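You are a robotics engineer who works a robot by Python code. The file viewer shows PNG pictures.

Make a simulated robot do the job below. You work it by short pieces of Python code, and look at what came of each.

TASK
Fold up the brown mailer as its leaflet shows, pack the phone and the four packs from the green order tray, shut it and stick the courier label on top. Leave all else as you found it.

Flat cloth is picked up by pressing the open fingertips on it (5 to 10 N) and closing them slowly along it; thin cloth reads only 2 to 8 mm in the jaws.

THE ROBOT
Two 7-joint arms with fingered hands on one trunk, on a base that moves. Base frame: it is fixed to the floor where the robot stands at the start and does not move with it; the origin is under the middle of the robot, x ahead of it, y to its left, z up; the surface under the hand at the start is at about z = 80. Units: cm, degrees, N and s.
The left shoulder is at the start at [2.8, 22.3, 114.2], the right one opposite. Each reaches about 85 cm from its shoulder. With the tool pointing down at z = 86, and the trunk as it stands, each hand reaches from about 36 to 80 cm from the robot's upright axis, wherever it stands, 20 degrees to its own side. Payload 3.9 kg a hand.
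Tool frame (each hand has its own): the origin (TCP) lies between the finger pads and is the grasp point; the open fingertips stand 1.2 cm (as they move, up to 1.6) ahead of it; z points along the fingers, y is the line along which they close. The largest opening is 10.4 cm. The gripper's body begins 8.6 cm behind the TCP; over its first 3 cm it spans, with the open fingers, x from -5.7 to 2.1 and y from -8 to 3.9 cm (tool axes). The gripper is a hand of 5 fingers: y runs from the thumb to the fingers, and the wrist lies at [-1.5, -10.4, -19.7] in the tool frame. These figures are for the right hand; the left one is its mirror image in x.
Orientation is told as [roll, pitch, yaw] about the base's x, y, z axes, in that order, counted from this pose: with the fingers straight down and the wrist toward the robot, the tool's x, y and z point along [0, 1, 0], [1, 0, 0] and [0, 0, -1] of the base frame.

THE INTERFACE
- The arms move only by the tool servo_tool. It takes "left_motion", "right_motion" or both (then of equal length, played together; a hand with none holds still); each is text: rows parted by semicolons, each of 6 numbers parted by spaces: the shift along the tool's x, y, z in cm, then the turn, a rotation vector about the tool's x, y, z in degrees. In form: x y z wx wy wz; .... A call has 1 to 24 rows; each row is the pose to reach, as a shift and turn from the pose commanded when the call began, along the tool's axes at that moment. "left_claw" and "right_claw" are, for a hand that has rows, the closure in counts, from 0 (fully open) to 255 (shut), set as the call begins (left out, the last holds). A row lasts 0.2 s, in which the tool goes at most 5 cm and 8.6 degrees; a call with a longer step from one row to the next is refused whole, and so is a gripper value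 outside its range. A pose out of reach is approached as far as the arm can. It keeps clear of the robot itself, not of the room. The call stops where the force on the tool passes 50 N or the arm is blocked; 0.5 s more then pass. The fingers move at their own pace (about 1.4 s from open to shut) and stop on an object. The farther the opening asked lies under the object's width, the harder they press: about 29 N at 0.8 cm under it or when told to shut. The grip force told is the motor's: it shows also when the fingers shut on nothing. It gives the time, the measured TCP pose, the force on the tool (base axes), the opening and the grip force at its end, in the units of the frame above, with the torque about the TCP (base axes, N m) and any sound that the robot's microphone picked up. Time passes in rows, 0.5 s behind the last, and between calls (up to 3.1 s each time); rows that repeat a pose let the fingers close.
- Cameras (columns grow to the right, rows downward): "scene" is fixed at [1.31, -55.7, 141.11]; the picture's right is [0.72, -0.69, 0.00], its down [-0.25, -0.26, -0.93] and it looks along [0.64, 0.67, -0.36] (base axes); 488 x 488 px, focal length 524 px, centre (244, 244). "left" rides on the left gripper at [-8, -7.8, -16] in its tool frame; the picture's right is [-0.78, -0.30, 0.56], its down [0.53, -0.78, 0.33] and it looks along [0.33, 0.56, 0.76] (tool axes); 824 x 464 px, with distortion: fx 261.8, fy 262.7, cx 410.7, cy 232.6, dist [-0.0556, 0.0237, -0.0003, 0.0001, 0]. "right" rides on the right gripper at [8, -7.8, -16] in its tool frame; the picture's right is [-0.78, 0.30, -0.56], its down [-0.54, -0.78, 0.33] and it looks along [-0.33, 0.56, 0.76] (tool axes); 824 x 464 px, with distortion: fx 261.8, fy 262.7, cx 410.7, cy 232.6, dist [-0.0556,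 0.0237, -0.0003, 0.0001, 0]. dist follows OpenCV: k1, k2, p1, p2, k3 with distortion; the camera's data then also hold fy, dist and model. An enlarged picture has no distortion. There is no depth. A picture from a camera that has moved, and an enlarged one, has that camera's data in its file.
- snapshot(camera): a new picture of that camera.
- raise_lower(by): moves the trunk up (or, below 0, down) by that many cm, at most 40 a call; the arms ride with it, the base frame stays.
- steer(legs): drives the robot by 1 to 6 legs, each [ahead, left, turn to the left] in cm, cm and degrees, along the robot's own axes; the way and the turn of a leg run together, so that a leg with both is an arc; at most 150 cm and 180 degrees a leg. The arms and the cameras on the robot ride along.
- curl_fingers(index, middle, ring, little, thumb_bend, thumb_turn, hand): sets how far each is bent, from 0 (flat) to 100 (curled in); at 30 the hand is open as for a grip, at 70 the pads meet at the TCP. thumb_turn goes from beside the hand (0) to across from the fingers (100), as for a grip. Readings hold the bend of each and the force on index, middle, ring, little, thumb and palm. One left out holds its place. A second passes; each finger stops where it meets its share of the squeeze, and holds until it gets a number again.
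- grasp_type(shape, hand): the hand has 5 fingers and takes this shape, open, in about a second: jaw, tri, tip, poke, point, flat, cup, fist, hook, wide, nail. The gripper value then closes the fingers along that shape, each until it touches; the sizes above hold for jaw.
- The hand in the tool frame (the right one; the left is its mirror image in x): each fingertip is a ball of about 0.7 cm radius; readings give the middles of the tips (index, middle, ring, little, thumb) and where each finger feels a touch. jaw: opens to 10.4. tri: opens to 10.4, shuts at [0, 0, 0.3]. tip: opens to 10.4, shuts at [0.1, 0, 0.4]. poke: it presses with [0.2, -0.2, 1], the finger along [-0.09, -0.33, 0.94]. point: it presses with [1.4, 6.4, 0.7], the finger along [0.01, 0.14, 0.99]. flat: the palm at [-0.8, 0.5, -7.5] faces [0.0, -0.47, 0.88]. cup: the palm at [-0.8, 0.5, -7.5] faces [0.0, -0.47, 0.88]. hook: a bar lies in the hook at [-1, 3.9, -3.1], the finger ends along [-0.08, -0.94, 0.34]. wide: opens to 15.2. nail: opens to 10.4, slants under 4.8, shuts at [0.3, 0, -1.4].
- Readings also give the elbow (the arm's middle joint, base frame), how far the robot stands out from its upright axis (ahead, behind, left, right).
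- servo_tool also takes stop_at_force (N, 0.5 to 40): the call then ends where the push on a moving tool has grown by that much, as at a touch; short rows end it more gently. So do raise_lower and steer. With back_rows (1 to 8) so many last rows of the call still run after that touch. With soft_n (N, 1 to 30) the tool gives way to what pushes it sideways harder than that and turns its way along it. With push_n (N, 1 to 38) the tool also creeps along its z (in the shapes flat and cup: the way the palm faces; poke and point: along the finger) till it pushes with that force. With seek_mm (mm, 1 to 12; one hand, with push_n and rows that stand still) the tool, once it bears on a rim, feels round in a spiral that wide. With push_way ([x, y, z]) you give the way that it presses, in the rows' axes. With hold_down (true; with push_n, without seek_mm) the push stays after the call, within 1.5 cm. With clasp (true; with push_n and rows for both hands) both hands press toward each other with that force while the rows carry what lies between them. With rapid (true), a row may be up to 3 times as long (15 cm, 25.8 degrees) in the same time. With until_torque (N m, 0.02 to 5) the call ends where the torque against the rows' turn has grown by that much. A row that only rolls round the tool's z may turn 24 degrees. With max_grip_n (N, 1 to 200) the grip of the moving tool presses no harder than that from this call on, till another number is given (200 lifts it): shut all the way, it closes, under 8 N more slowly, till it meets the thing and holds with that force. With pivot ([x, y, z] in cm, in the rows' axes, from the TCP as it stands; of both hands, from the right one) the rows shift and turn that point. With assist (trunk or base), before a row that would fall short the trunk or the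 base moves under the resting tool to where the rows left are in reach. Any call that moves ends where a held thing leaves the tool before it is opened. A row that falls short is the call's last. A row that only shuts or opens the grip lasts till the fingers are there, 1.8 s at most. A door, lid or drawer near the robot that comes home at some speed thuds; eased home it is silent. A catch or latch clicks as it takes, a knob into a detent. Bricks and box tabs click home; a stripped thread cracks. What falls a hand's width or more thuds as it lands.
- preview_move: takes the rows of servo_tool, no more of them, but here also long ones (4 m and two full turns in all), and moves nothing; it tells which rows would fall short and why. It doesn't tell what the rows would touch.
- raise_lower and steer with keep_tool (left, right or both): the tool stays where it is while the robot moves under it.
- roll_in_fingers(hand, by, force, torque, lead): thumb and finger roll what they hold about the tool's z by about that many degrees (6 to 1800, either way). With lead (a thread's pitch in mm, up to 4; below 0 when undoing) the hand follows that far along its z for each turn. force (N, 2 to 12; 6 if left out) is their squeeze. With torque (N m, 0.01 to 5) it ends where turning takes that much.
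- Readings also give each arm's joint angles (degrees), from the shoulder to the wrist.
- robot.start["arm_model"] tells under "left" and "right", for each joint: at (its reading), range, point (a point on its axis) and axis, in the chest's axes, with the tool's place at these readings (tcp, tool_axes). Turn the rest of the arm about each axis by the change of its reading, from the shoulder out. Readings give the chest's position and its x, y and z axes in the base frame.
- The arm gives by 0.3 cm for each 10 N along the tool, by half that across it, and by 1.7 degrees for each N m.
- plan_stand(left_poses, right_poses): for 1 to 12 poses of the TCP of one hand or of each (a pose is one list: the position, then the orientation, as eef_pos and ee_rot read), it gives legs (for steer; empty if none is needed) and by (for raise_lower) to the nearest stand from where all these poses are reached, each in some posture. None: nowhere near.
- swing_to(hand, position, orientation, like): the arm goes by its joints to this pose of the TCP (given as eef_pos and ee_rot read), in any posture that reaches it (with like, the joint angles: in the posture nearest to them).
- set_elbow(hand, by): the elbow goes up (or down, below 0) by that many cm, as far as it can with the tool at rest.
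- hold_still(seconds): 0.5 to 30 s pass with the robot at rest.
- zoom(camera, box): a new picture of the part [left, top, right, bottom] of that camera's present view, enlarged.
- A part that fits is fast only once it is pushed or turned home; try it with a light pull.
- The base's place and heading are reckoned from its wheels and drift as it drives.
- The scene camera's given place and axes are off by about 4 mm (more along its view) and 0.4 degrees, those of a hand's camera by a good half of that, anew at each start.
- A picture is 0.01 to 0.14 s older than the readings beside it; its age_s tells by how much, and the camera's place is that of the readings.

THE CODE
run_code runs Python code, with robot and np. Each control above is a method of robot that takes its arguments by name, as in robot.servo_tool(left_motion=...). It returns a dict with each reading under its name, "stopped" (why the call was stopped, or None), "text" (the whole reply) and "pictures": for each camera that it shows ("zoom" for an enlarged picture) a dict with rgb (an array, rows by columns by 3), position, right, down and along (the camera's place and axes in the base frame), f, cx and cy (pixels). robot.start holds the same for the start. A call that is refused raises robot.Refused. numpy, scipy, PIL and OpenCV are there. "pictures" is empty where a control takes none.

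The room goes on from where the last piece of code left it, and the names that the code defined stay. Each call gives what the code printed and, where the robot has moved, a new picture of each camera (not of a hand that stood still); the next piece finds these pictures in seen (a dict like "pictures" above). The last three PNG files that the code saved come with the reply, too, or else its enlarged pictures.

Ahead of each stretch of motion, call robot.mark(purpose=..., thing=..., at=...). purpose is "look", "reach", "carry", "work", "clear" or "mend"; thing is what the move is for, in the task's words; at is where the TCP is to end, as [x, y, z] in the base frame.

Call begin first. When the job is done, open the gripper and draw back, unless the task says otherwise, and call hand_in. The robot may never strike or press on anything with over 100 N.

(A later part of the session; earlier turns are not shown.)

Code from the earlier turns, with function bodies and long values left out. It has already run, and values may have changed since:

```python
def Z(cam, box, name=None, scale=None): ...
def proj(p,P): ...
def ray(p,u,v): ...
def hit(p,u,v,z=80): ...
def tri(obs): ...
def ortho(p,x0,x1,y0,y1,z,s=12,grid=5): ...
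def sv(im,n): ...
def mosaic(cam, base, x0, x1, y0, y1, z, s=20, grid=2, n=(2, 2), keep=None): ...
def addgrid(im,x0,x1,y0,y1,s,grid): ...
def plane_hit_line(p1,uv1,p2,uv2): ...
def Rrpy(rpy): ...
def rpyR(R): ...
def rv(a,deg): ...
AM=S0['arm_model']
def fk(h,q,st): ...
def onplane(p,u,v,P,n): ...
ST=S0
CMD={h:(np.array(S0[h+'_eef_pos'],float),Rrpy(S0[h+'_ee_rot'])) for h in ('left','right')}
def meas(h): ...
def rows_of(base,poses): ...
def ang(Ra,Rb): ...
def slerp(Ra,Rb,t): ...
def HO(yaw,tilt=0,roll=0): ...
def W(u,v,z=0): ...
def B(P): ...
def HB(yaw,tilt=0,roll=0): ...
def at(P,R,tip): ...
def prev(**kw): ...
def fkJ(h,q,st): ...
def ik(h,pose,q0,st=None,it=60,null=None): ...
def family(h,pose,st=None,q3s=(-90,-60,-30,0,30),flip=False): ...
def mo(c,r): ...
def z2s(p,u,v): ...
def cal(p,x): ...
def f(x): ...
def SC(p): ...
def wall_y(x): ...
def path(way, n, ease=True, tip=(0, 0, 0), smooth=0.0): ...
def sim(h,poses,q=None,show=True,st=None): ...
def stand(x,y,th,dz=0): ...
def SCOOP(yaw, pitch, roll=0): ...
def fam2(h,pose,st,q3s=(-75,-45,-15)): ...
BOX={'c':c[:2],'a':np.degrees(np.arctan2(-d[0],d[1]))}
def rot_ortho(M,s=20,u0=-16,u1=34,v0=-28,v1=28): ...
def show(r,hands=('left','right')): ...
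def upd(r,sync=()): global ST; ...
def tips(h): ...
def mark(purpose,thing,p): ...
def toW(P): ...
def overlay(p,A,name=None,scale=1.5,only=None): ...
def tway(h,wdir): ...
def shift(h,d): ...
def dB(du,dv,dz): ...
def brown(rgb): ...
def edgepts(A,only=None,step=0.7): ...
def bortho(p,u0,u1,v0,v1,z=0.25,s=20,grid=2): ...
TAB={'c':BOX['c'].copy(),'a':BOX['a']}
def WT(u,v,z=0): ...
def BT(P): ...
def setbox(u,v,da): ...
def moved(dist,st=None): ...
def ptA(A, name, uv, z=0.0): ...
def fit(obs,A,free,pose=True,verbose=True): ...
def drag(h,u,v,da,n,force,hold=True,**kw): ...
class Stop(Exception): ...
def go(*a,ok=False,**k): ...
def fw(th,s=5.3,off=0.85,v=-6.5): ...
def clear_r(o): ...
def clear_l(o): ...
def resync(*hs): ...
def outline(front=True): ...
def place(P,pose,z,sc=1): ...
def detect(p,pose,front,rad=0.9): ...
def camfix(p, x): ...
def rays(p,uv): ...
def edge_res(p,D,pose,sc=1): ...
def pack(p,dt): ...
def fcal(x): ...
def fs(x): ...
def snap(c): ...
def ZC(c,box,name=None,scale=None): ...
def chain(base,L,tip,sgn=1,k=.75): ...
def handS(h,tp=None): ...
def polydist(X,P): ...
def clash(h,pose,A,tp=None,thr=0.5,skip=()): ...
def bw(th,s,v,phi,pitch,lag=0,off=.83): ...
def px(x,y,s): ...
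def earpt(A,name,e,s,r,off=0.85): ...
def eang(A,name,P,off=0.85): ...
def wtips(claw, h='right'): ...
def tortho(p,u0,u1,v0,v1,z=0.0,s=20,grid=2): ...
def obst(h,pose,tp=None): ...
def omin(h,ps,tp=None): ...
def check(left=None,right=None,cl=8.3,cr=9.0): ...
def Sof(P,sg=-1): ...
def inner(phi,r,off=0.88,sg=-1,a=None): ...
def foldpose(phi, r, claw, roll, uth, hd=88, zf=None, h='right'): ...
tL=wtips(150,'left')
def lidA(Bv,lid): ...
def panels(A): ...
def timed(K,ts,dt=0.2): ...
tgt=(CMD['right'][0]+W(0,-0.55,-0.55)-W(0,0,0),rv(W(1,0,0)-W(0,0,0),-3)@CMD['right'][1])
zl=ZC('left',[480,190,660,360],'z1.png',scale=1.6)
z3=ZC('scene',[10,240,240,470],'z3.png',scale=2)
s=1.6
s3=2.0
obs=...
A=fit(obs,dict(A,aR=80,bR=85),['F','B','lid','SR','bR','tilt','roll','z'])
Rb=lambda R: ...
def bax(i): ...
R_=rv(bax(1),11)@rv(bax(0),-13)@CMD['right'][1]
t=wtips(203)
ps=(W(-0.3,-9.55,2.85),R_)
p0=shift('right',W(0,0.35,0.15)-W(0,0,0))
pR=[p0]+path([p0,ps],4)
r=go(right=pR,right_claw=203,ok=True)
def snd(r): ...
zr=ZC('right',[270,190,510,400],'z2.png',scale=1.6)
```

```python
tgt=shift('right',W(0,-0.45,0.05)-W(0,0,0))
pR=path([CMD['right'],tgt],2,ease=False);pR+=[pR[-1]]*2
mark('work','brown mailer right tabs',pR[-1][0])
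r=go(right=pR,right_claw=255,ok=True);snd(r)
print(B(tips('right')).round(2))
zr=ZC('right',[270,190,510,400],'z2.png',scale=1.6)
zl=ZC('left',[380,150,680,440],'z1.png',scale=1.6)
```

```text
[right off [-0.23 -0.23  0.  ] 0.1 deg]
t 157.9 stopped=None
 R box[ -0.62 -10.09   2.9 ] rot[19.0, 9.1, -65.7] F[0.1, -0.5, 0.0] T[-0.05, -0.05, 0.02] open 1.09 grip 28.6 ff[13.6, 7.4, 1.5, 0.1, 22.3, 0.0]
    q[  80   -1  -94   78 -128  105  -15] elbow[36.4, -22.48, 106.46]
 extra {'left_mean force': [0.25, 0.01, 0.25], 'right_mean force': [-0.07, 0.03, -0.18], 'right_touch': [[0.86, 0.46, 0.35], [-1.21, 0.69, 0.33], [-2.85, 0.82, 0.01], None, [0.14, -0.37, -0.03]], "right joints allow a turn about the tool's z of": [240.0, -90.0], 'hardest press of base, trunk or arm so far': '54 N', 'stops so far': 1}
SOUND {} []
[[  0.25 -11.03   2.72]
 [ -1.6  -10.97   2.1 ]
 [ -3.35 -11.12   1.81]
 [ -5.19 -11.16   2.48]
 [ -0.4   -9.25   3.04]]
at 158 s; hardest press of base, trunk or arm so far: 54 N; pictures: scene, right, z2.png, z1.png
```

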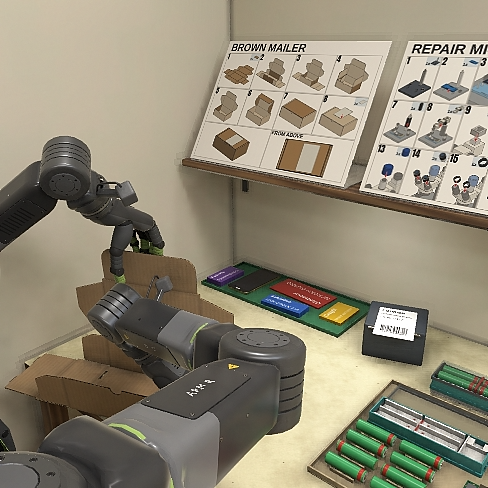

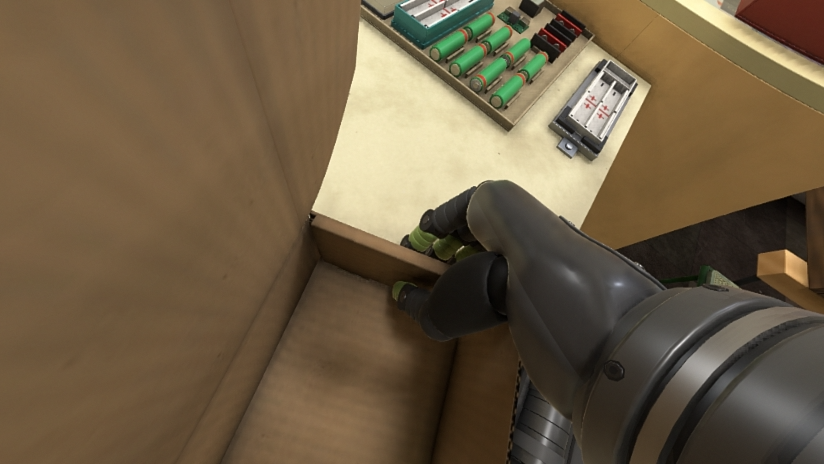

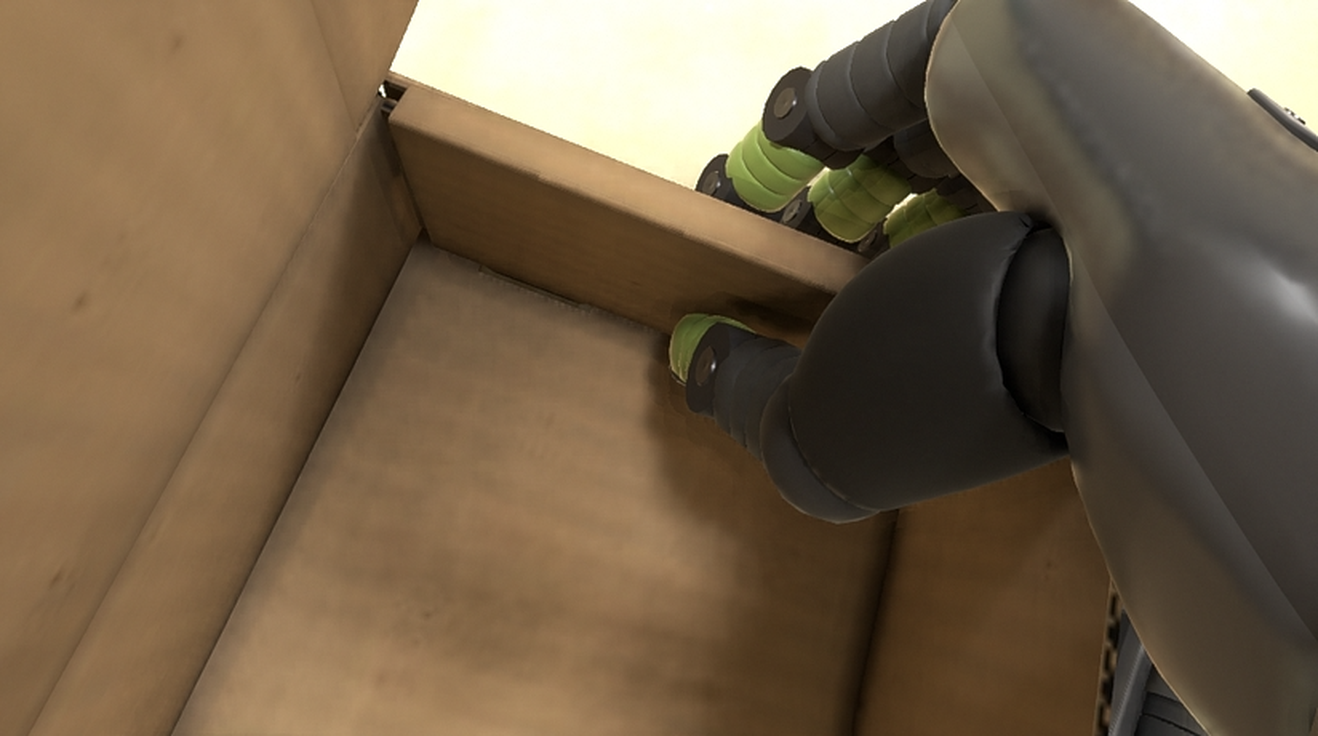

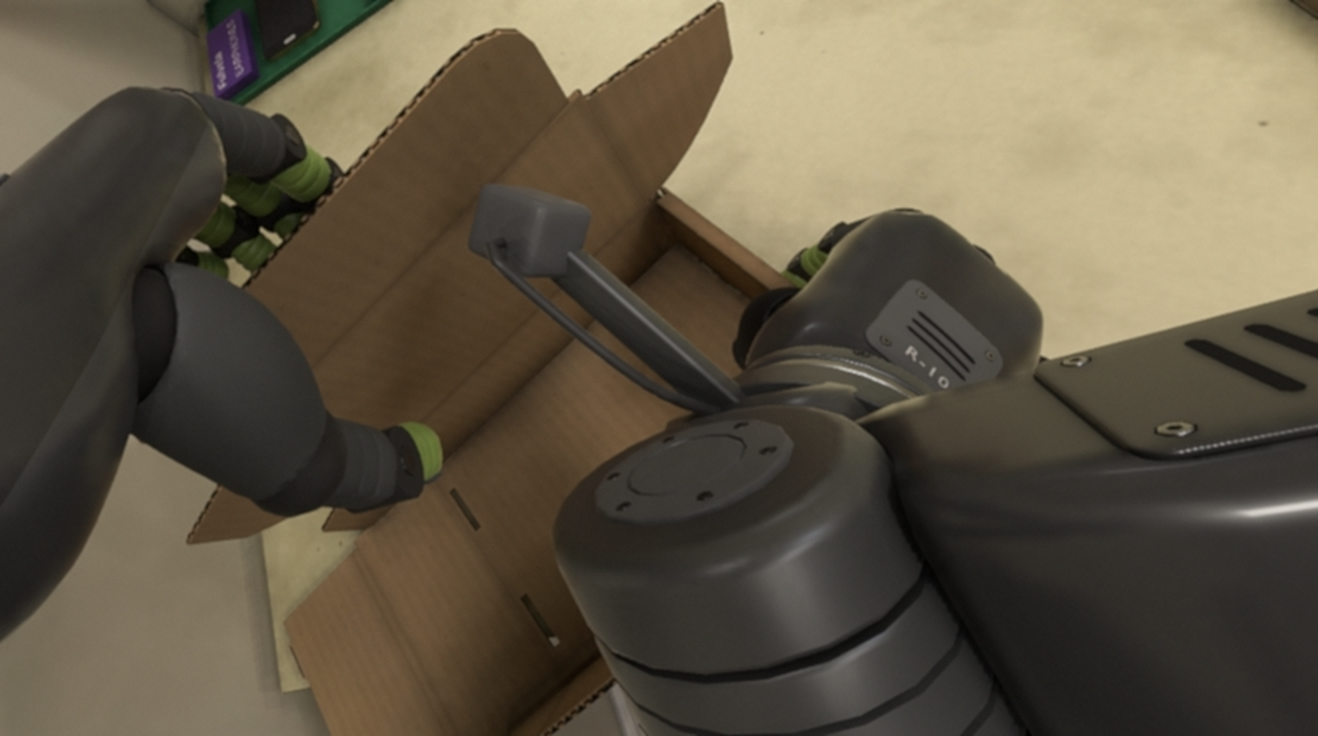

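```python
mark('work','brown mailer right tabs',CMD['right'][0]-[0,0,0.3])
C0=CMD['right']
r=go(right=[CMD['right']]*7,push_n=28,push_way=tway('right',[0,0,-1]),ok=True);snd(r)
print(B(tips('right')).round(2))
zr=ZC('right',[290,195,450,320],'z2.png',scale=1.6)
zl=ZC('left',[500,190,640,300],'z1.png',scale=1.6)
```

```text
[right resynced; off by [ 0.13 -0.03 -0.34]]
t 159.5 stopped=None
 R box[ -0.2  -10.09   2.56] rot[19.9, 8.9, -65.2] F[1.1, 1.6, 27.7] T[-0.15, -0.05, 0.18] open 1.16 grip 29.2 ff[15.5, 10.6, 1.7, 0.0, 28.0, 0.0]
    q[  80   -1  -95   78 -129  104  -15] elbow[36.02, -22.57, 105.93]
 extra {'left_mean force': [0.45, 0.05, -0.21], 'left_touch': [[-0.73, 3.3, 0.4], None, None, None, None], 'right_mean force': [0.6, 0.32, 19.53], 'right_touch': [[0.21, 0.58, 0.25], [-1.17, 0.58, 0.49], [-2.78, 0.76, -0.04], None, [0.1, -0.52, -0.11]], "right joints allow a turn about the tool's z of": [240.0, -80.0], 'heard': 'click, click', 'hardest press of base, trunk or arm so far': '54 N', 'stops so far': 1}
SOUND {'heard': 'click, click'} ['heard: click, click']
[[  0.13 -11.06   2.36]
 [ -1.32 -10.96   1.78]
 [ -2.88 -10.97   1.49]
 [ -4.76 -11.18   2.07]
 [ -0.1   -9.27   2.7 ]]
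at 160 s; hardest press of base, trunk or arm so far: 54 N; pictures: scene, right, z2.png, z1.png
```

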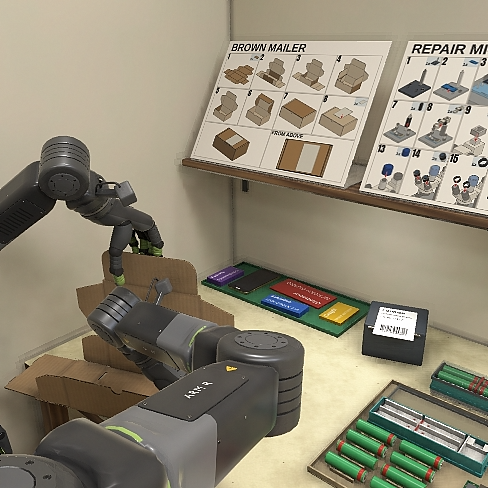

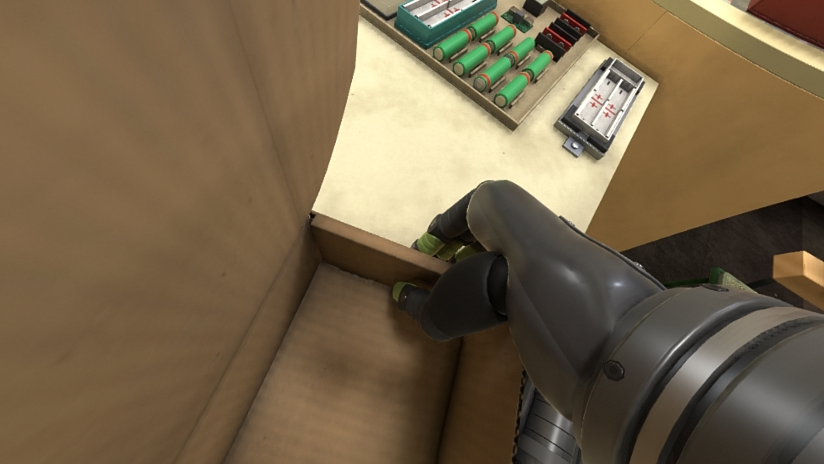

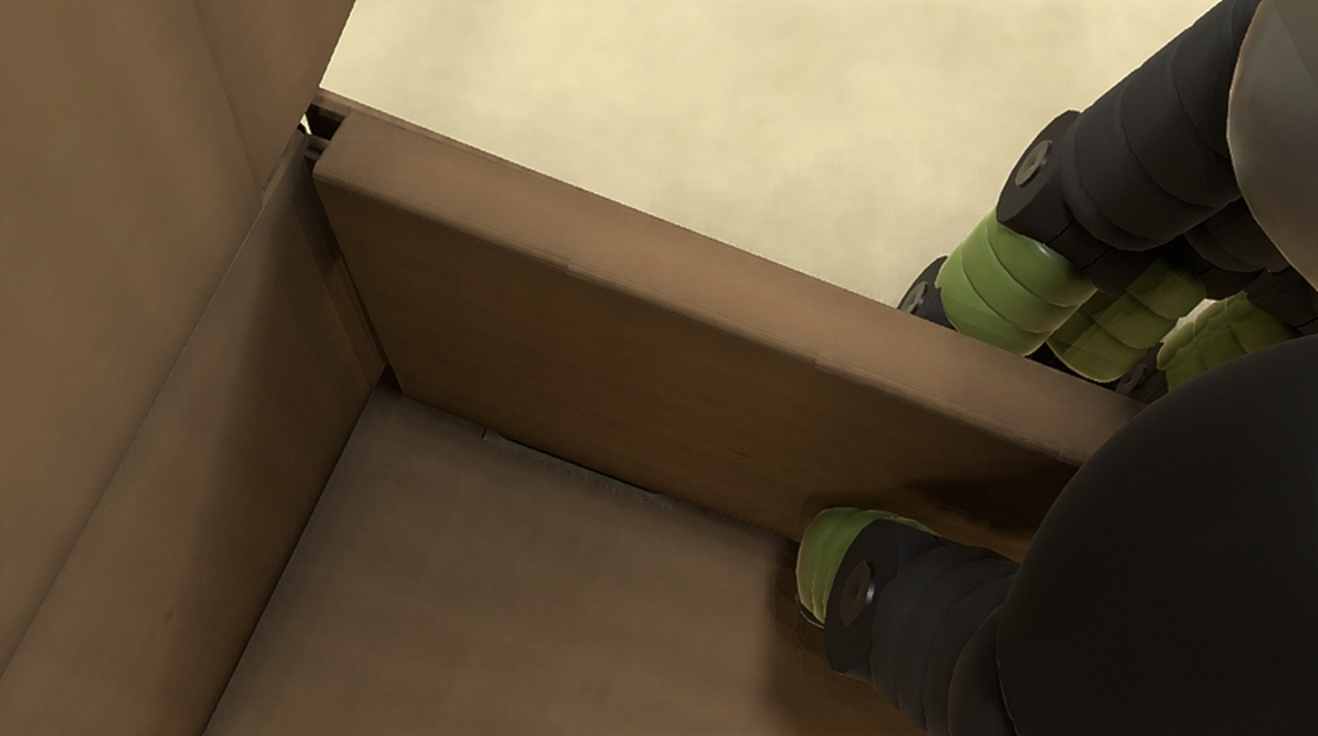

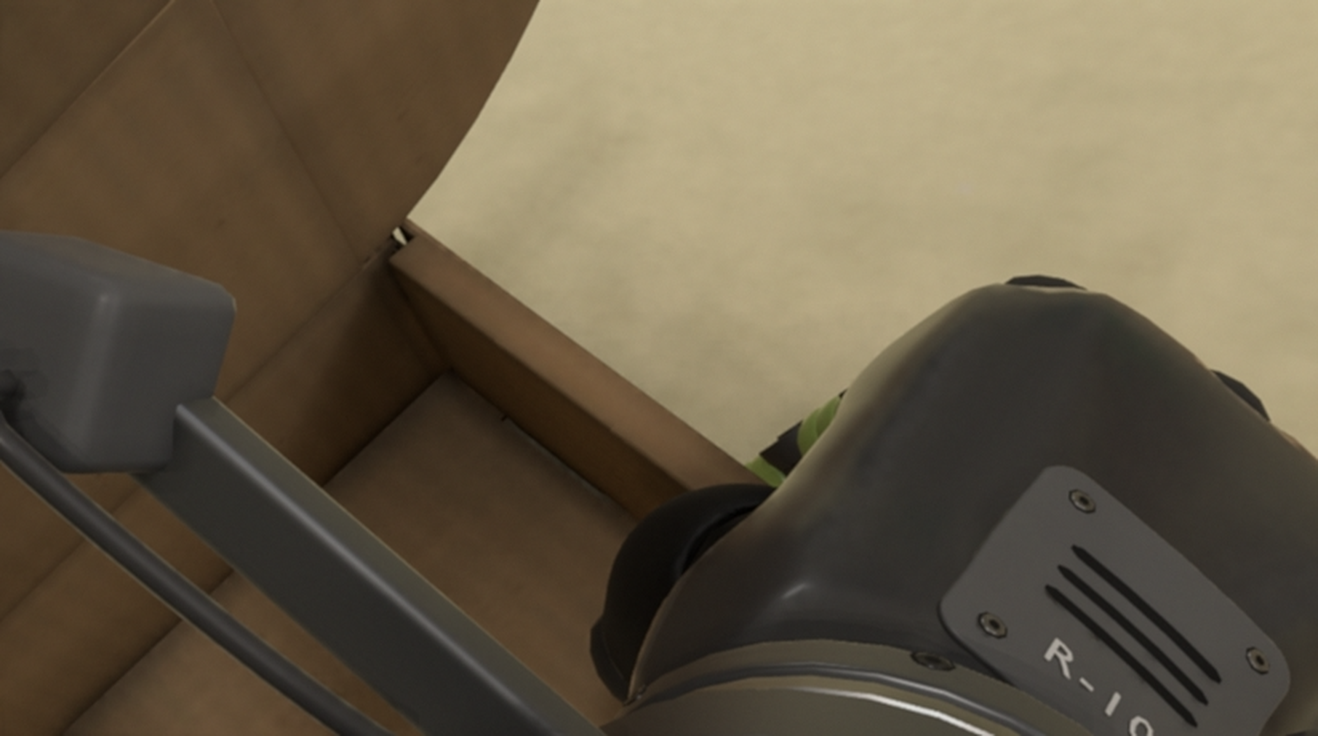

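```python
SCOOPL=SCOOP
A.update(aR=90,bR=90,SR=90,eFR=90,eBR=90,tilt=0,roll=0,z=0,F=85,B=85,lid=3)
setbox(-8.45,1.3,23.5) if False else None
def ikl(h,pose,q0,st=None):
    rg=np.array(AM[h]['range'])
    def null(q):
        m=15.;return 0.5*(np.clip(rg[:,0]+m-q,0,m)-np.clip(q-rg[:,1]+m,0,m))
    return ik(h,pose,q0,st,it=12,null=null)
def siml(h,poses,q=None,st=None):
    q=np.array(ST[h+'_joint angles'] if q is None else q,float);out=[]
    for ps in poses:
        q,e,pts=ikl(h,ps,q,st);out.append((q.copy(),e,pts))
    return out
def chain_test(h,seq,names,q=None,st=None,start=None,tp=None):
    prevp=start or CMD[h]
    for sp,nm in zip(seq,names):
        ps=path([prevp,sp],None);oo=siml(h,ps,q=q,st=st);q=oo[-1][0];prevp=sp
        print('   %-8s'%nm,q.round().astype(int),'err %.1f clear %.1f'%(max(x[1] for x in oo),clear_l(oo) if h=='left' else clear_r(oo)),'elbow',oo[-1][2][3].round(),omin(h,ps,tp))
    return q
B0=dict(BOX)
def withbox(u,v,da):
    BOX['c']=WT(u,v,0)[:2];BOX['a']=TAB['a']+da
# present grip of the right hand in the box frame
gR=(B(meas('right')[0]),rv([0,0,1],-BOX['a'])@meas('right')[1])
def Lseq(hs=-70):
    t=wtips(83,'left')
    return [(W(0,16.2,3.3),HB(0,0,-45)),(W(0,6.9,4.2),HB(0,0,-50)),at(W(-3,26.8,1.8),SCOOP(hs,18),t[0]),at(W(-2.6,22,4.4),SCOOP(hs-4,10),t[0]),at(W(-1.3,11.9,5.2),SCOOP(-84,-11),t[0]),foldpose(60,4.9,144,15,-2,hd=-86,h='left')[0],(W(-0.3,10.0,2.9),SCOOP(-84,80,15))],['ears0','ears1','scoop','lift','up','f60','pinch']
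for u,v,da in ((-5,-12,15),(-5,-12,25),(-3,-13,35)):
    withbox(u,v,da);print(u,v,da)
    seq,nm=Lseq();chain_test('left',seq,nm,tp=wtips(83,'left'))
    chain_test('right',[(W(*gR[0]),rv([0,0,1],BOX['a'])@gR[1])],['hold'])
    BOX.update(B0)
```

```text
-5 -12 15
   ears0    [ 22  51 -32 112  50 -40  61] err 0.0 clear 2.3 elbow [-2. 37. 94.] ('table', 0.6)
   ears1    [ 25  36 -35 111  38 -46  69] err 0.0 clear 3.6 elbow [ 3. 32. 89.] ('table', 0.7)
   scoop    [ 14  44  -1 113  73 -89 141] err 0.0 clear 4.6 elbow [-3. 35. 91.] ('table', -0.6)
   lift     [ 17  40  -1 113  77 -88 139] err 0.0 clear 5.0 elbow [-2. 34. 90.] ('table', 1.8)
   up       [ 19  28  -4 102  87 -82 122] err 0.0 clear 6.9 elbow [ 2. 28. 87.] ('table', 3.4)
   f60      [  43   29  -37  114   46 -102  150] err 0.0 clear 9.8 elbow [12. 30. 93.] ('table', 2.2)
   pinch    [  73   18  -83   90   53 -115  172] err 0.9 clear 10.4 elbow [ 23.  26. 103.] ('table', 0.4)
   hold     [  84   19 -100   93 -124  100  -10] err 0.0 clear 27.0 elbow [ 38. -34. 109.] ('table', 0.8)
-5 -12 25
   ears0    [ 16  51 -33 122  27 -45  86] err 0.0 clear 2.1 elbow [-4. 37. 94.] ('table', 0.6)
   ears1    [ 22  35 -38 117  19 -51  88] err 0.0 clear 3.8 elbow [ 2. 31. 88.] ('table', 0.7)
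   scoop    [  3  37   8 128  63 -93 153] err 0.0 clear 8.1 elbow [-7. 31. 88.] ('table', -0.6)
   lift     [  7  33   6 127  67 -90 151] err 0.0 clear 8.6 elbow [-5. 30. 87.] ('table', 3.7)
   up       [  9  22   2 115  76 -78 131] err 0.0 clear 10.4 elbow [-2. 24. 84.] ('table', 3.4)
   f60      [  40   26  -37  119   40 -107  162] err 0.0 clear 12.4 elbow [11. 28. 91.] ('table', 2.2)
   pinch    [  72   17  -80   86   57 -115  172] err 4.1 clear 12.7 elbow [ 23.  25. 103.] ('table', 0.4)
   hold     [  83   20  -98   92 -129   96  -21] err 0.0 clear 25.9 elbow [ 37. -35. 108.] ('table', 0.8)
-3 -13 35
   ears0    [ 17  46 -39 127   8 -58 104] err 0.0 clear 3.5 elbow [-3. 35. 92.] ('table', 0.6)
   ears1    [ 25  30 -44 118   3 -60 103] err 0.0 clear 5.9 elbow [ 4. 29. 88.] ('table', 0.7)
   scoop    [   1   21    8  138   46 -102  160] err 0.0 clear 11.4 elbow [-6. 23. 84.] ('table', -0.6)
   lift     [  5  17   6 137  48 -99 157] err 0.0 clear 17.0 elbow [-4. 21. 83.] ('table', 9.0)
   up       [  5   8   4 123  58 -80 137] err 0.0 clear 19.1 elbow [-3. 17. 82.] ('table', 3.4)
   f60      [  37   15  -35  117   26 -115  166] err 0.0 clear 18.4 elbow [12. 22. 88.] ('table', 2.2)
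   pinch    [  75    8  -82   68   63 -115  172] err 6.2 clear 15.9 elbow [ 25.  21. 104.] ('table', 0.4)
   hold     [  84   22  -99   88 -131   87  -34] err 0.0 clear 25.5 elbow [ 37. -36. 109.] ('table', 0.8)
at 160 s; hardest press of base, trunk or arm so far: 54 N; pictures: none, as the robot has not moved
```

```python
def Lseq(hs=-50,hf=-88,ro=12,pp=78):
    t=wtips(83,'left')
    return [(W(0,16.2,3.3),HB(0,0,-45)),(W(0,6.9,4.2),HB(0,0,-50)),at(W(-3.5,26.5,2.4),SCOOP(hs,18),t[0]),at(W(-2.6,21,4.8),SCOOP(hs-12,8),t[0]),at(W(-1.3,11.9,5.2),SCOOP(-84,-11),t[0]),foldpose(60,4.9,144,ro,-2,hd=hf,h='left')[0],(W(-0.3,10.0,2.9),SCOOP(hf,pp,ro))],['ears0','ears1','scoop','lift','up','f60','pinch']
for u,v,da,q3 in ((-3,-15,5,-10),(-3,-15,-3,-10),(2,-15,3,-10),(2,-15,3,-25)):
    withbox(u,v,da);print(u,v,da,q3)
    seq,nm=Lseq()
    q0,e,_=ik('left',seq[0],[20,35,q3,110,30,-40,70],it=60,null=lambda q:np.eye(7)[2]*np.clip(q3-q[2],-10,10))
    chain_test('left',seq,nm,q=q0,start=seq[0],tp=wtips(83,'left'))
    chain_test('right',[(W(*gR[0]),rv([0,0,1],BOX['a'])@gR[1])],['hold'])
    BOX.update(B0)
```

```text
-3 -15 5 -10
   ears0    [ 24  22 -10  97  56 -65  25] err 0.0 clear 14.6 elbow [ 5. 26. 86.] ('table', 0.6)
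   ears1    [ 24  13 -16  99  47 -62  33] err 0.0 clear 15.5 elbow [ 7. 21. 85.] ('table', 0.7)
   scoop    [  24   21    5  109   50 -103  143] err 0.0 clear 14.6 elbow [ 5. 26. 86.] ('table', -0.5)
   lift     [  26   20    3  106   61 -100  136] err 0.0 clear 14.0 elbow [ 6. 25. 87.] ('table', 2.1)
   up       [ 32  13   1  85  78 -99 112] err 0.0 clear 15.2 elbow [10. 22. 87.] ('table', 3.4)
   f60      [  48   22  -36   99   49 -103  133] err 0.0 clear 14.2 elbow [15. 27. 93.] ('table', 2.3)
   pinch    [  78   14  -88   83   55 -106  159] err 0.0 clear 13.6 elbow [ 24.  24. 106.] ('table', 0.4)
   hold     [  87   21 -103   92 -119  101   -3] err 0.0 clear 27.1 elbow [ 38. -35. 110.] ('table', 0.8)
-3 -15 -3 -10
   ears0    [ 31  20 -10  86  63 -69  13] err 0.0 clear 15.2 elbow [ 9. 25. 88.] ('table', 0.6)
   ears1    [ 29  12 -15  91  56 -66  22] err 0.0 clear 16.1 elbow [ 9. 21. 86.] ('table', 0.7)
   scoop    [  32   22    2   96   53 -103  133] err 0.0 clear 13.7 elbow [ 9. 27. 88.] ('table', -0.5)
   lift     [  34   22   -1   93   66 -100  126] err 0.0 clear 13.2 elbow [ 9. 27. 89.] ('table', 2.1)
   up       [  41   17   -6   71   84 -101  104] err 0.0 clear 13.9 elbow [14. 25. 90.] ('table', 3.4)
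   f60      [  51   21  -36   93   52 -101  122] err 0.0 clear 14.5 elbow [16. 27. 94.] ('table', 2.3)
   pinch    [  74   15  -81   83   47 -106  147] err 0.0 clear 14.3 elbow [ 24.  24. 104.] ('table', 0.4)
   hold     [  89   18 -106   91 -112  101    7] err 0.0 clear 28.7 elbow [ 38. -34. 111.] ('table', 0.8)
2 -15 3 -10
   ears0    [ 34  17 -10  82  56 -66  17] err 0.0 clear 16.6 elbow [10. 24. 88.] ('table', 0.6)
   ears1    [ 33   9 -14  84  50 -62  25] err 0.0 clear 17.6 elbow [12. 19. 87.] ('table', 0.7)
   scoop    [  34   14    6   95   42 -105  133] err 0.0 clear 17.8 elbow [11. 23. 88.] ('table', -0.5)
   lift     [  36   16    2   91   56 -101  128] err 0.0 clear 16.7 elbow [11. 24. 89.] ('table', 2.1)
   up       [  43   10    1   67   73 -101  104] err 0.0 clear 17.1 elbow [16. 22. 91.] ('table', 3.4)
   f60      [  52   14  -31   84   43 -102  122] err 0.0 clear 18.0 elbow [19. 23. 94.] ('table', 2.3)
   pinch    [  71    8  -73   68   40 -107  142] err 0.0 clear 17.9 elbow [ 25.  20. 102.] ('table', 0.4)
   hold     [  84   18  -98   79 -122  100  -11] err 0.0 clear 27.3 elbow [ 38. -33. 109.] ('table', 0.8)
2 -15 3 -25
   ears0    [ 37  27 -25  82  66 -55  24] err 0.0 clear 11.5 elbow [10. 29. 91.] ('table', 0.6)
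   ears1    [ 37  19 -29  84  58 -52  33] err 0.0 clear 12.3 elbow [12. 25. 89.] ('table', 0.7)
   scoop    [  34   20    0   95   48 -100  138] err 0.0 clear 14.7 elbow [10. 26. 89.] ('table', -0.5)
   lift     [ 36  17   1  91  58 -99 129] err 0.0 clear 15.0 elbow [11. 25. 89.] ('table', 2.1)
   up       [  43   11    1   67   74 -100  104] err 0.0 clear 16.5 elbow [16. 22. 91.] ('table', 3.4)
   f60      [  52   14  -31   84   43 -102  122] err 0.0 clear 18.0 elbow [19. 23. 94.] ('table', 2.3)
   pinch    [  71    8  -73   68   40 -107  142] err 0.0 clear 17.9 elbow [ 25.  20. 102.] ('table', 0.4)
   hold     [  84   18  -98   79 -122  100  -11] err 0.0 clear 27.3 elbow [ 38. -33. 109.] ('table', 0.8)
at 160 s; hardest press of base, trunk or arm so far: 54 N; pictures: none, as the robot has not moved
```

```python
z3=ZC('scene',[0,240,230,470],'z3.png',scale=2);overlay(z3,A,'z3.png',scale=2)
zl=ZC('left',[340,140,680,464],'z1.png',scale=1.6);overlay(zl,A,'z1.png',scale=1.6)
print(ST['right_wrist_torque'],ST['right_contact_force'])
```

```text
[-0.15, -0.05, 0.18] [1.1, 1.6, 27.7]
at 160 s; hardest press of base, trunk or arm so far: 54 N; pictures: z3.png, z1.png
```

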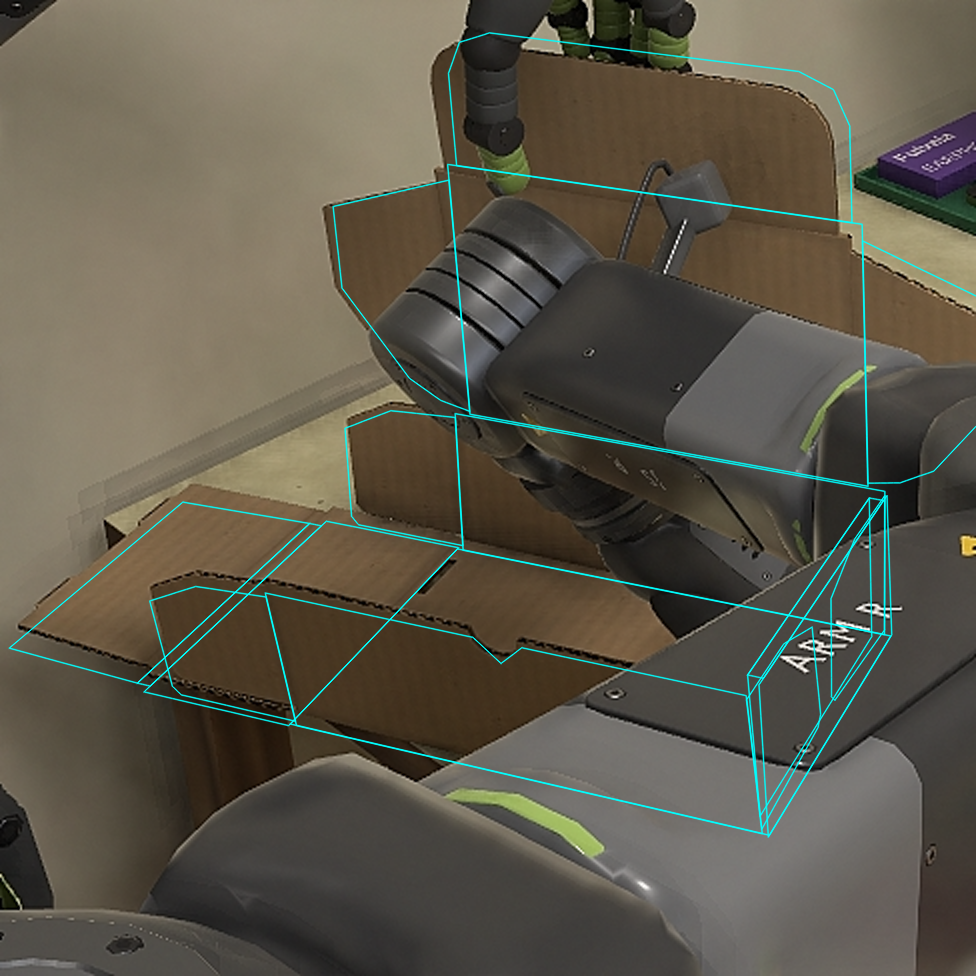

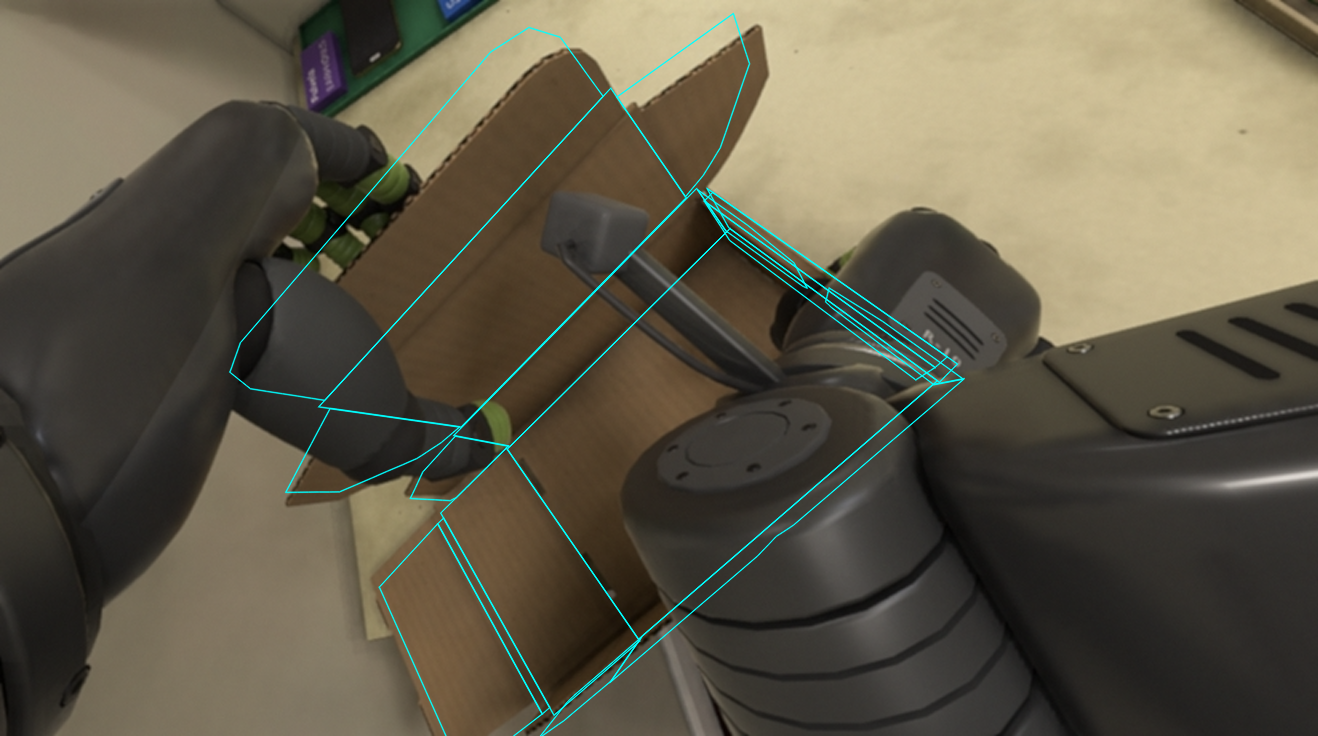

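```python
s=1.6;s3=2.0
obs=[(zl,'SR',(6.55,-17.95),px(707,190,s)),(zl,'dR',(23,-15.85),px(759,27,s)),(zl,'dL',(23,15.85),px(287,504,s)),(zl,'base',(3.37,10.13),px(533,476,s)),(zl,'IL',(5.85,25.5),px(372,580,s)),
(z3,'F',(-13.45,-1.07),px(520,640,s3)),(z3,'F',(-13.45,1.07),px(472,625,s3)),(z3,'dL',(23,15.85),px(323,207,s3)),(z3,'eBL',(11.65,16.45),px(346,418,s3)),(z3,'eFL',(-11.65,16.45),px(151,586,s3)),(z3,'IL',(5.85,25.5),px(187,485,s3)),(z3,'IL',(-5.85,25.5),px(19,627,s3)),(z3,'base',(3.37,10.13),px(437,577,s3)),(z3,'lid',(25.9,-9.72),px(850,235,s3))]
A=fit(obs,A,['F','B','lid'])
B0=dict(BOX);m=meas('right');gR=(B(m[0]),rv([0,0,1],-BOX['a'])@m[1]);print(gR[0])
F=np.array(ST['right_contact_force']);CMD['right']=(m[0]-[0,0,0.06*F[2]],m[1])
u0,v0=BT(np.r_[BOX['c'],0])[:2];a0=BOX['a']-TAB['a'];TG=(3.0,-14.5,4.0)
N=18;pR=[];bx=[]
for k in range(1,N+1):
    t=np.clip((k-3)/(N-3-3),0,1);t=3*t*t-2*t**3
    b=(u0+(TG[0]-u0)*t,v0+(TG[1]-v0)*t,a0+(TG[2]-a0)*t);withbox(*b);bx.append(b)
    dz=[-0.9,-0.2][k-1] if k<3 else 0.05
    pR.append((W(*(gR[0]+[0,0,dz])),rv([0,0,1],BOX['a'])@gR[1]))
withbox(*TG);tW0=wtips(0,'left')
LE0=(W(0.2,20.6,5.2),HB(0,0,-42))
L0=CMD['left']
wL=[L0,(L0[0]+[0,0,3.2],L0[1]),(W(-3,22.5,22),HB(2,5,-12)),(W(0,22.0,11),HB(0,0,-34)),LE0]
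pL=path(wL,N,smooth=0.5)
print(B(L0[0]))
for k,(p,b) in enumerate(zip(pL,bx)):
    withbox(*b);print(k,np.round(b,1),BT(p[0]).round(1),clash('left',p,dict(A,B=84 if k>2 else 89),tW0 if k>3 else wtips(150-37*k,'left'),thr=0.8),obst('left',p,tW0),obst('right',pR[k]))
withbox(*TG);o=siml('left',pL);print([round(wall_y(x[2][3][0])-x[2][3][1],1) for x in o],o[-1][0].round())
BOX.update(B0)
```

```text
box at [-8.35  1.45] turn 21.2 {'F': np.float64(87.1), 'B': np.float64(88.0), 'lid': np.float64(4.9)} res [0.15 0.17 0.09 0.01 0.36 0.18 0.12 0.15 0.23 0.12 0.4  0.37 0.24 0.23]
[ -0.21829706 -10.40270136   2.56      ]
[-7.27105195 17.90518827 24.3       ]
0 [-8.4  1.4 21.2] [-5.5  2.9 25.3] tuck/index 0.6 ('wall', 22.4) ('table', -0.1)
1 [-8.4  1.4 21.2] [-5.4  3.  26.1]  ('wall', 22.3) ('table', 0.6)
2 [-8.4  1.4 21.2] [-5.   3.4 26.3]  ('wall', 21.6) ('table', 0.8)
3 [-8.1  1.1 20.9] [-4.5  4.1 26. ]  ('wall', 20.2) ('table', 0.8)
4 [-7.5  0.3 20. ] [-3.6  5.2 24.9]  ('wall', 18.3) ('table', 0.8)
5 [-6.6 -1.  18.5] [-2.7  6.3 23.6]  ('wall', 16.3) ('table', 0.8)
6 [-5.4 -2.7 16.8] [-1.9  7.2 22.2]  ('wall', 14.6) ('table', 0.8)
7 [-4.1 -4.6 14.7] [-1.2  7.6 20.6]  ('wall', 13.0) ('table', 0.8)
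8 [-2.7 -6.5 12.6] [-0.7  7.7 18.8]  ('wall', 11.7) ('table', 0.8)
9 [-1.3 -8.5 10.5] [-0.2  7.6 17. ]  ('wall', 10.5) ('table', 0.8)
10 [  0.1 -10.4   8.5] [ 0.3  7.6 15.3]  ('wall', 9.4) ('table', 0.8)
11 [  1.2 -12.    6.7] [ 0.7  7.5 13.6]  ('wall', 8.3) ('table', 0.8)
12 [  2.2 -13.3   5.3] [ 1.1  7.4 12. ]  ('wall', 7.4) ('table', 0.8)
13 [  2.8 -14.2   4.3] [ 1.4  7.2 10.3]  ('wall', 6.8) ('table', 0.8)
14 [  3.  -14.5   4. ] [1.6 6.9 8.8]  ('wall', 6.5) ('table', 0.8)
15 [  3.  -14.5   4. ] [1.7 6.6 7.4]  ('table', 6.2) ('table', 0.8)
16 [  3.  -14.5   4. ] [1.7 6.3 6.2]  ('table', 4.9) ('table', 0.8)
17 [  3.  -14.5   4. ] [1.8 6.1 5.2]  ('table', 3.9) ('table', 0.8)
[np.float64(7.4), np.float64(7.0), np.float64(6.6), np.float64(5.8), np.float64(5.0), np.float64(4.2), np.float64(3.5), np.float64(3.2), np.float64(3.2), np.float64(3.2), np.float64(3.4), np.float64(3.6), np.float64(4.0), np.float64(4.3), np.float64(4.7), np.float64(5.1), np.float64(5.5), np.float64(5.8)] [ 47.  40. -40.  80.  78. -49.  25.]
at 160 s; hardest press of base, trunk or arm so far: 54 N; pictures: none, as the robot has not moved
```

```python
print(wall_y(18.3)-33.39)
for dz,tl,dv,du in ((3.0,15,-2,0),(3.0,25,-2,1),(2.6,25,-3,2),(2.6,30,-1,1)):
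    R_=rv(bax(1),-tl)@L0[1];ps=(L0[0]+[0,0,dz]+bax(1)*dv+bax(0)*du,R_);p_=path([L0,ps],5);o=siml('left',p_)
    print(dz,tl,dv,[round(wall_y(x[2][3][0])-x[2][3][1],1) for x in o],o[-1][0].round(),B(ps[0]+tL@R_.T).round(1).tolist(),'wrist',B(o[-1][2][5]).round(1),'cam',B(ps[0]+R_@[-8.3,-8.3,-17]).round(1))
print('R wrist',B(meas('right')[0]+meas('right')[1]@[-1.5,-10.4,-19.7]).round(1),'cam',B(meas('right')[0]+meas('right')[1]@[8.3,-8.3,-17]).round(1))
```

```text
8.019655784278669
3.0 15 -2 [np.float64(7.4), np.float64(7.2), np.float64(7.2), np.float64(7.2), np.float64(7.3)] [  81.   35.  -56.  116.   40. -100.   57.] [[6.8, -3.4, 27.8], [7.1, -1.7, 27.9], [7.5, -0.1, 28.5], [7.7, 1.3, 29.8], [-0.4, -0.6, 26.0]] wrist [-11.4   2.5  43.8] cam [-11.2  -7.5  41. ]
3.0 25 -2 [np.float64(7.3), np.float64(7.1), np.float64(7.0), np.float64(7.0), np.float64(7.0)] [ 78.  35. -57. 120.  28. -98.  56.] [[7.7, -3.4, 28.5], [7.9, -1.7, 28.6], [8.2, -0.1, 29.3], [8.2, 1.3, 30.5], [0.9, -0.6, 25.4]] wrist [-13.    2.5  41. ] cam [-12.3  -7.5  38.3]
2.6 25 -3 [np.float64(7.5), np.float64(7.4), np.float64(7.5), np.float64(7.7), np.float64(7.8)] [ 77.  34. -58. 117.  26. -96.  56.] [[8.7, -4.4, 28.1], [8.9, -2.7, 28.2], [9.2, -1.1, 28.9], [9.2, 0.3, 30.1], [1.9, -1.6, 25.0]] wrist [-12.    1.5  40.6] cam [-11.3  -8.5  37.9]
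2.6 30 -1 [np.float64(7.2), np.float64(6.7), np.float64(6.4), np.float64(6.1), np.float64(6.0)] [ 75.  38. -58. 124.  22. -96.  57.] [[7.5, -2.4, 28.4], [7.8, -0.7, 28.5], [8.1, 0.9, 29.2], [7.9, 2.3, 30.5], [1.0, 0.4, 24.8]] wrist [-14.1   3.5  39.1] cam [-13.2  -6.5  36.4]
R wrist [-8.1 -2.7 22. ] cam [ 2.  -5.2 22.4]
at 160 s; hardest press of base, trunk or arm so far: 54 N; pictures: none, as the robot has not moved
```

```python
def fk(h,q,st=None):
    P,R,pts,axs,J=fkJ(h,np.array(q,float),st or ST);return (P,R),pts
def swing_test(h,q1,tp,A,n=12,q0=None,st=None):
    q0=np.array(ST[h+'_joint angles'] if q0 is None else q0,float)
    for t in np.linspace(0,1,n+1)[1:]:
        ps,pts=fk(h,q0+(q1-q0)*t,st)
        print('  %.2f'%t,B(ps[0]).round(1),'elbow clear %.1f'%(wall_y(pts[3][0])-pts[3][1] if h=='left' else clear_r([(0,0,pts)])),obst(h,ps,tp),clash(h,ps,A,tp,thr=1.0))
d=np.array([np.sin(np.radians(a0)),-np.cos(np.radians(a0))])
K=np.array([[u0,v0,a0],[u0+d[0]*12.5,v0+d[1]*12.5,a0-1],TG])
N=17;pR=[];bx=[]
for k in range(1,N+1):
    t=np.clip((k-2)/(N-2),0,1);t=0.3*t+0.7*(3*t*t-2*t**3)
    s_=t*2
    b=np.mean([[np.interp(np.clip(t+dd*min(0.12,t,1-t),0,1),[0,0.6,1],K[:,j]) for j in range(3)] for dd in np.linspace(-1,1,7)],0);withbox(*b);bx.append(b)
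    dz=[-0.9,-0.25][k-1] if k<3 else 0.05
    pR.append((W(*(gR[0]+[0,0,dz])),rv([0,0,1],BOX['a'])@gR[1]))
    print(k,b.round(1),B(tips('left'))[[0,3]].round(1).tolist(),clash('left',meas('left'),dict(A,B=84,lid=3),thr=0.0),obst('right',pR[-1]))
withbox(*TG)
LE0=(W(0.2,21.0,5.6),HB(0,0,-42))
q1,e,pts=ik('left',LE0,[30,30,-15,90,60,-55,25],it=60,null=lambda q:np.eye(7)[2]*np.clip(-15-q[2],-10,10));print(q1.round(),e,wall_y(pts[3][0])-pts[3][1])
swing_test('left',q1,tL,dict(A,B=84))
BOX.update(B0);check(right=pR)
```

```text
1 [-8.4  1.4 21.2] [[6.6, -1.1, 23.9], [8.1, 3.4, 25.5]] tuck/middleM -0.8 tuck/middle -0.8 tuck/ringM -0.5 tuck/ring -0.8 tuck/little -0.8 ('table', -0.1)
2 [-8.4  1.4 21.2] [[6.6, -1.1, 23.9], [8.1, 3.4, 25.5]] tuck/middleM -0.8 tuck/middle -0.8 tuck/ringM -0.5 tuck/ring -0.8 tuck/little -0.8 ('table', 0.5)
3 [-8.1  0.9 21.2] [[6.6, -0.5, 23.9], [8.1, 4.0, 25.5]] tuck/middleM -0.8 tuck/middle -0.8 tuck/ringM -0.5 tuck/ring -0.8 tuck/little -0.8 ('table', 0.8)
4 [-7.8  0.  21.1] [[6.6, 0.5, 23.9], [8.1, 4.9, 25.5]] tuck/middleM -0.8 tuck/middle -0.8 tuck/ringM -0.5 tuck/ring -0.8 tuck/little -0.8 ('table', 0.8)
5 [-7.4 -1.1 21. ] [[6.6, 1.7, 23.9], [8.1, 6.2, 25.5]] tuck/middleM -0.8 tuck/middle -0.8 tuck/ringM -0.5 tuck/ring -0.8 tuck/little -0.8 ('table', 0.8)
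6 [-6.8 -2.5 20.9] [[6.6, 3.2, 23.9], [8.1, 7.6, 25.5]] tuck/middleM -0.8 tuck/middle -0.8 tuck/ringM -0.6 tuck/ring -0.7 tuck/little -0.8 ('table', 0.8)
7 [-6.2 -4.  20.8] [[6.5, 4.8, 23.9], [8.1, 9.3, 25.5]] tuck/middleM -0.8 tuck/middle -0.8 tuck/ringM -0.6 tuck/ring -0.7 tuck/little -0.1 ('table', 0.8)
8 [-5.6 -5.7 20.6] [[6.5, 6.6, 23.9], [8.0, 11.1, 25.5]] tuck/middleM -0.7 tuck/middle -0.7 tuck/ring -0.0 ('table', 0.8)
9 [-4.9 -7.4 20.5] [[6.5, 8.5, 23.9], [8.0, 12.9, 25.5]]  ('table', 0.8)
10 [-4.1 -9.  19.8] [[6.2, 10.3, 23.9], [7.6, 14.8, 25.5]]  ('table', 0.8)
11 [ -3.1 -10.4  18.1] [[5.3, 12.2, 23.9], [6.6, 16.7, 25.5]]  ('table', 0.8)
12 [ -1.8 -11.5  15.4] [[3.8, 13.8, 23.9], [4.9, 18.4, 25.5]]  ('table', 0.8)
13 [ -0.5 -12.3  12.2] [[1.9, 15.1, 23.9], [2.7, 19.7, 25.5]]  ('table', 0.8)
14 [  0.7 -13.1   9.4] [[0.1, 16.1, 23.9], [0.7, 20.8, 25.5]]  ('table', 0.8)
15 [  1.7 -13.7   7. ] [[-1.5, 16.8, 23.9], [-1.1, 21.5, 25.5]]  ('table', 0.8)
16 [  2.5 -14.2   5.2] [[-2.8, 17.3, 23.9], [-2.5, 22.0, 25.5]]  ('table', 0.8)
17 [  3.  -14.5   4. ] [[-3.6, 17.6, 23.9], [-3.4, 22.3, 25.5]]  ('table', 0.8)
[ 38.  26. -15.  80.  63. -65.  19.] 2.953939649035888e-14 11.672642213922828
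  0.08 [-6.9 17.4 23.3] elbow clear 8.0 ('wall', 21.2) 
  0.17 [-6.1 17.  22.1] elbow clear 8.3 ('wall', 20.0) 
  0.25 [-5.3 16.7 20.8] elbow clear 8.6 ('wall', 18.7) 
  0.33 [-4.5 16.5 19.5] elbow clear 8.9 ('wall', 17.3) 
  0.42 [-3.7 16.4 18.1] elbow clear 9.2 ('wall', 15.9) 
  0.50 [-3.  16.6 16.7] elbow clear 9.5 ('wall', 14.5) 
  0.58 [-2.3 16.8 15.1] elbow clear 9.9 ('wall', 13.0) 
  0.67 [-1.6 17.3 13.5] elbow clear 10.2 ('table', 11.3) 
  0.75 [-1.  17.9 11.7] elbow clear 10.6 ('table', 9.4) 
  0.83 [-0.5 18.8  9.9] elbow clear 10.9 ('table', 7.5) 
  0.92 [-0.1 19.8  7.8] elbow clear 11.3 ('table', 5.3) 
  1.00 [ 0.2 21.   5.6] elbow clear 11.7 ('table', 2.9) 
  check right err 0.02 clear 26.1 q [  81   18  -93   77 -127  101  -16] elbow [ 37. -33. 107.]
at 160 s; hardest press of base, trunk or arm so far: 54 N; pictures: scene
```

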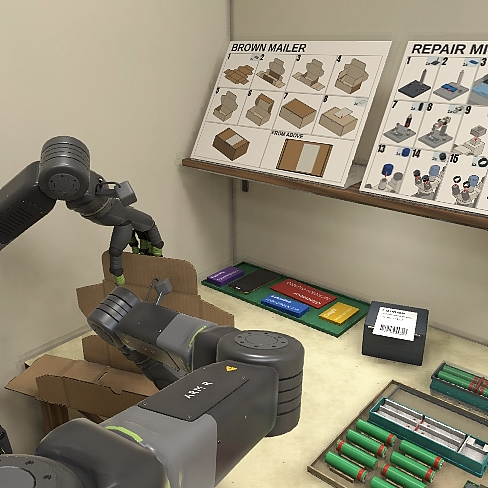

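```python
pR2=pR+[(pR[-1][0]-[0,0,0.5],pR[-1][1]),(pR[-1][0]-[0,0,0.95],pR[-1][1])]
mark('carry','brown mailer',pR2[-1][0])
r=go(right=pR2,ok=True);snd(r)
RC=pR2[-1]
if not r['stopped']:
    CMD['right']=RC
    withbox(*TG)
    LE0=(W(0.2,19.6,5.0),HB(0,0,-44))
    q1,e,pts=ik('left',LE0,[30,30,-15,90,60,-55,25],it=60,null=lambda q:np.eye(7)[2]*np.clip(-15-q[2],-10,10))
    A.update(B=84,F=84,lid=3)
    z3=ZC('scene',[120,240,360,480],'z3.png',scale=2);overlay(z3,A,'z3.png',scale=2)
    pl=snap('left');overlay(pl,A,'l.png',scale=1.5)
```

```text
[right resynced; off by [-0.4  -0.19  0.95]]
t 163.6 stopped=None
 R box[  1.08 -28.84   2.61] rot[19.5, 9.1, -82.4] F[-3.0, 0.1, 15.7] T[-0.09, 0.0, 0.04] open 0.91 grip 29.0 ff[14.4, 7.3, 1.7, 0.1, 24.8, 0.0]
    q[  82   18  -94   79 -126  101  -16] elbow[37.64, -33.61, 107.22]
 extra {'right_touch': [[0.47, 0.52, 0.25], [-1.15, 0.46, 0.29], [-2.66, 0.51, -0.12], None, [-0.14, -0.45, 0.09]], "right joints allow a turn about the tool's z of": [240.0, -80.0], 'hardest press of base, trunk or arm so far': '54 N', 'stops so far': 1}
SOUND {} []
at 164 s; hardest press of base, trunk or arm so far: 54 N; pictures: scene, right, z3.png, l.png
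```

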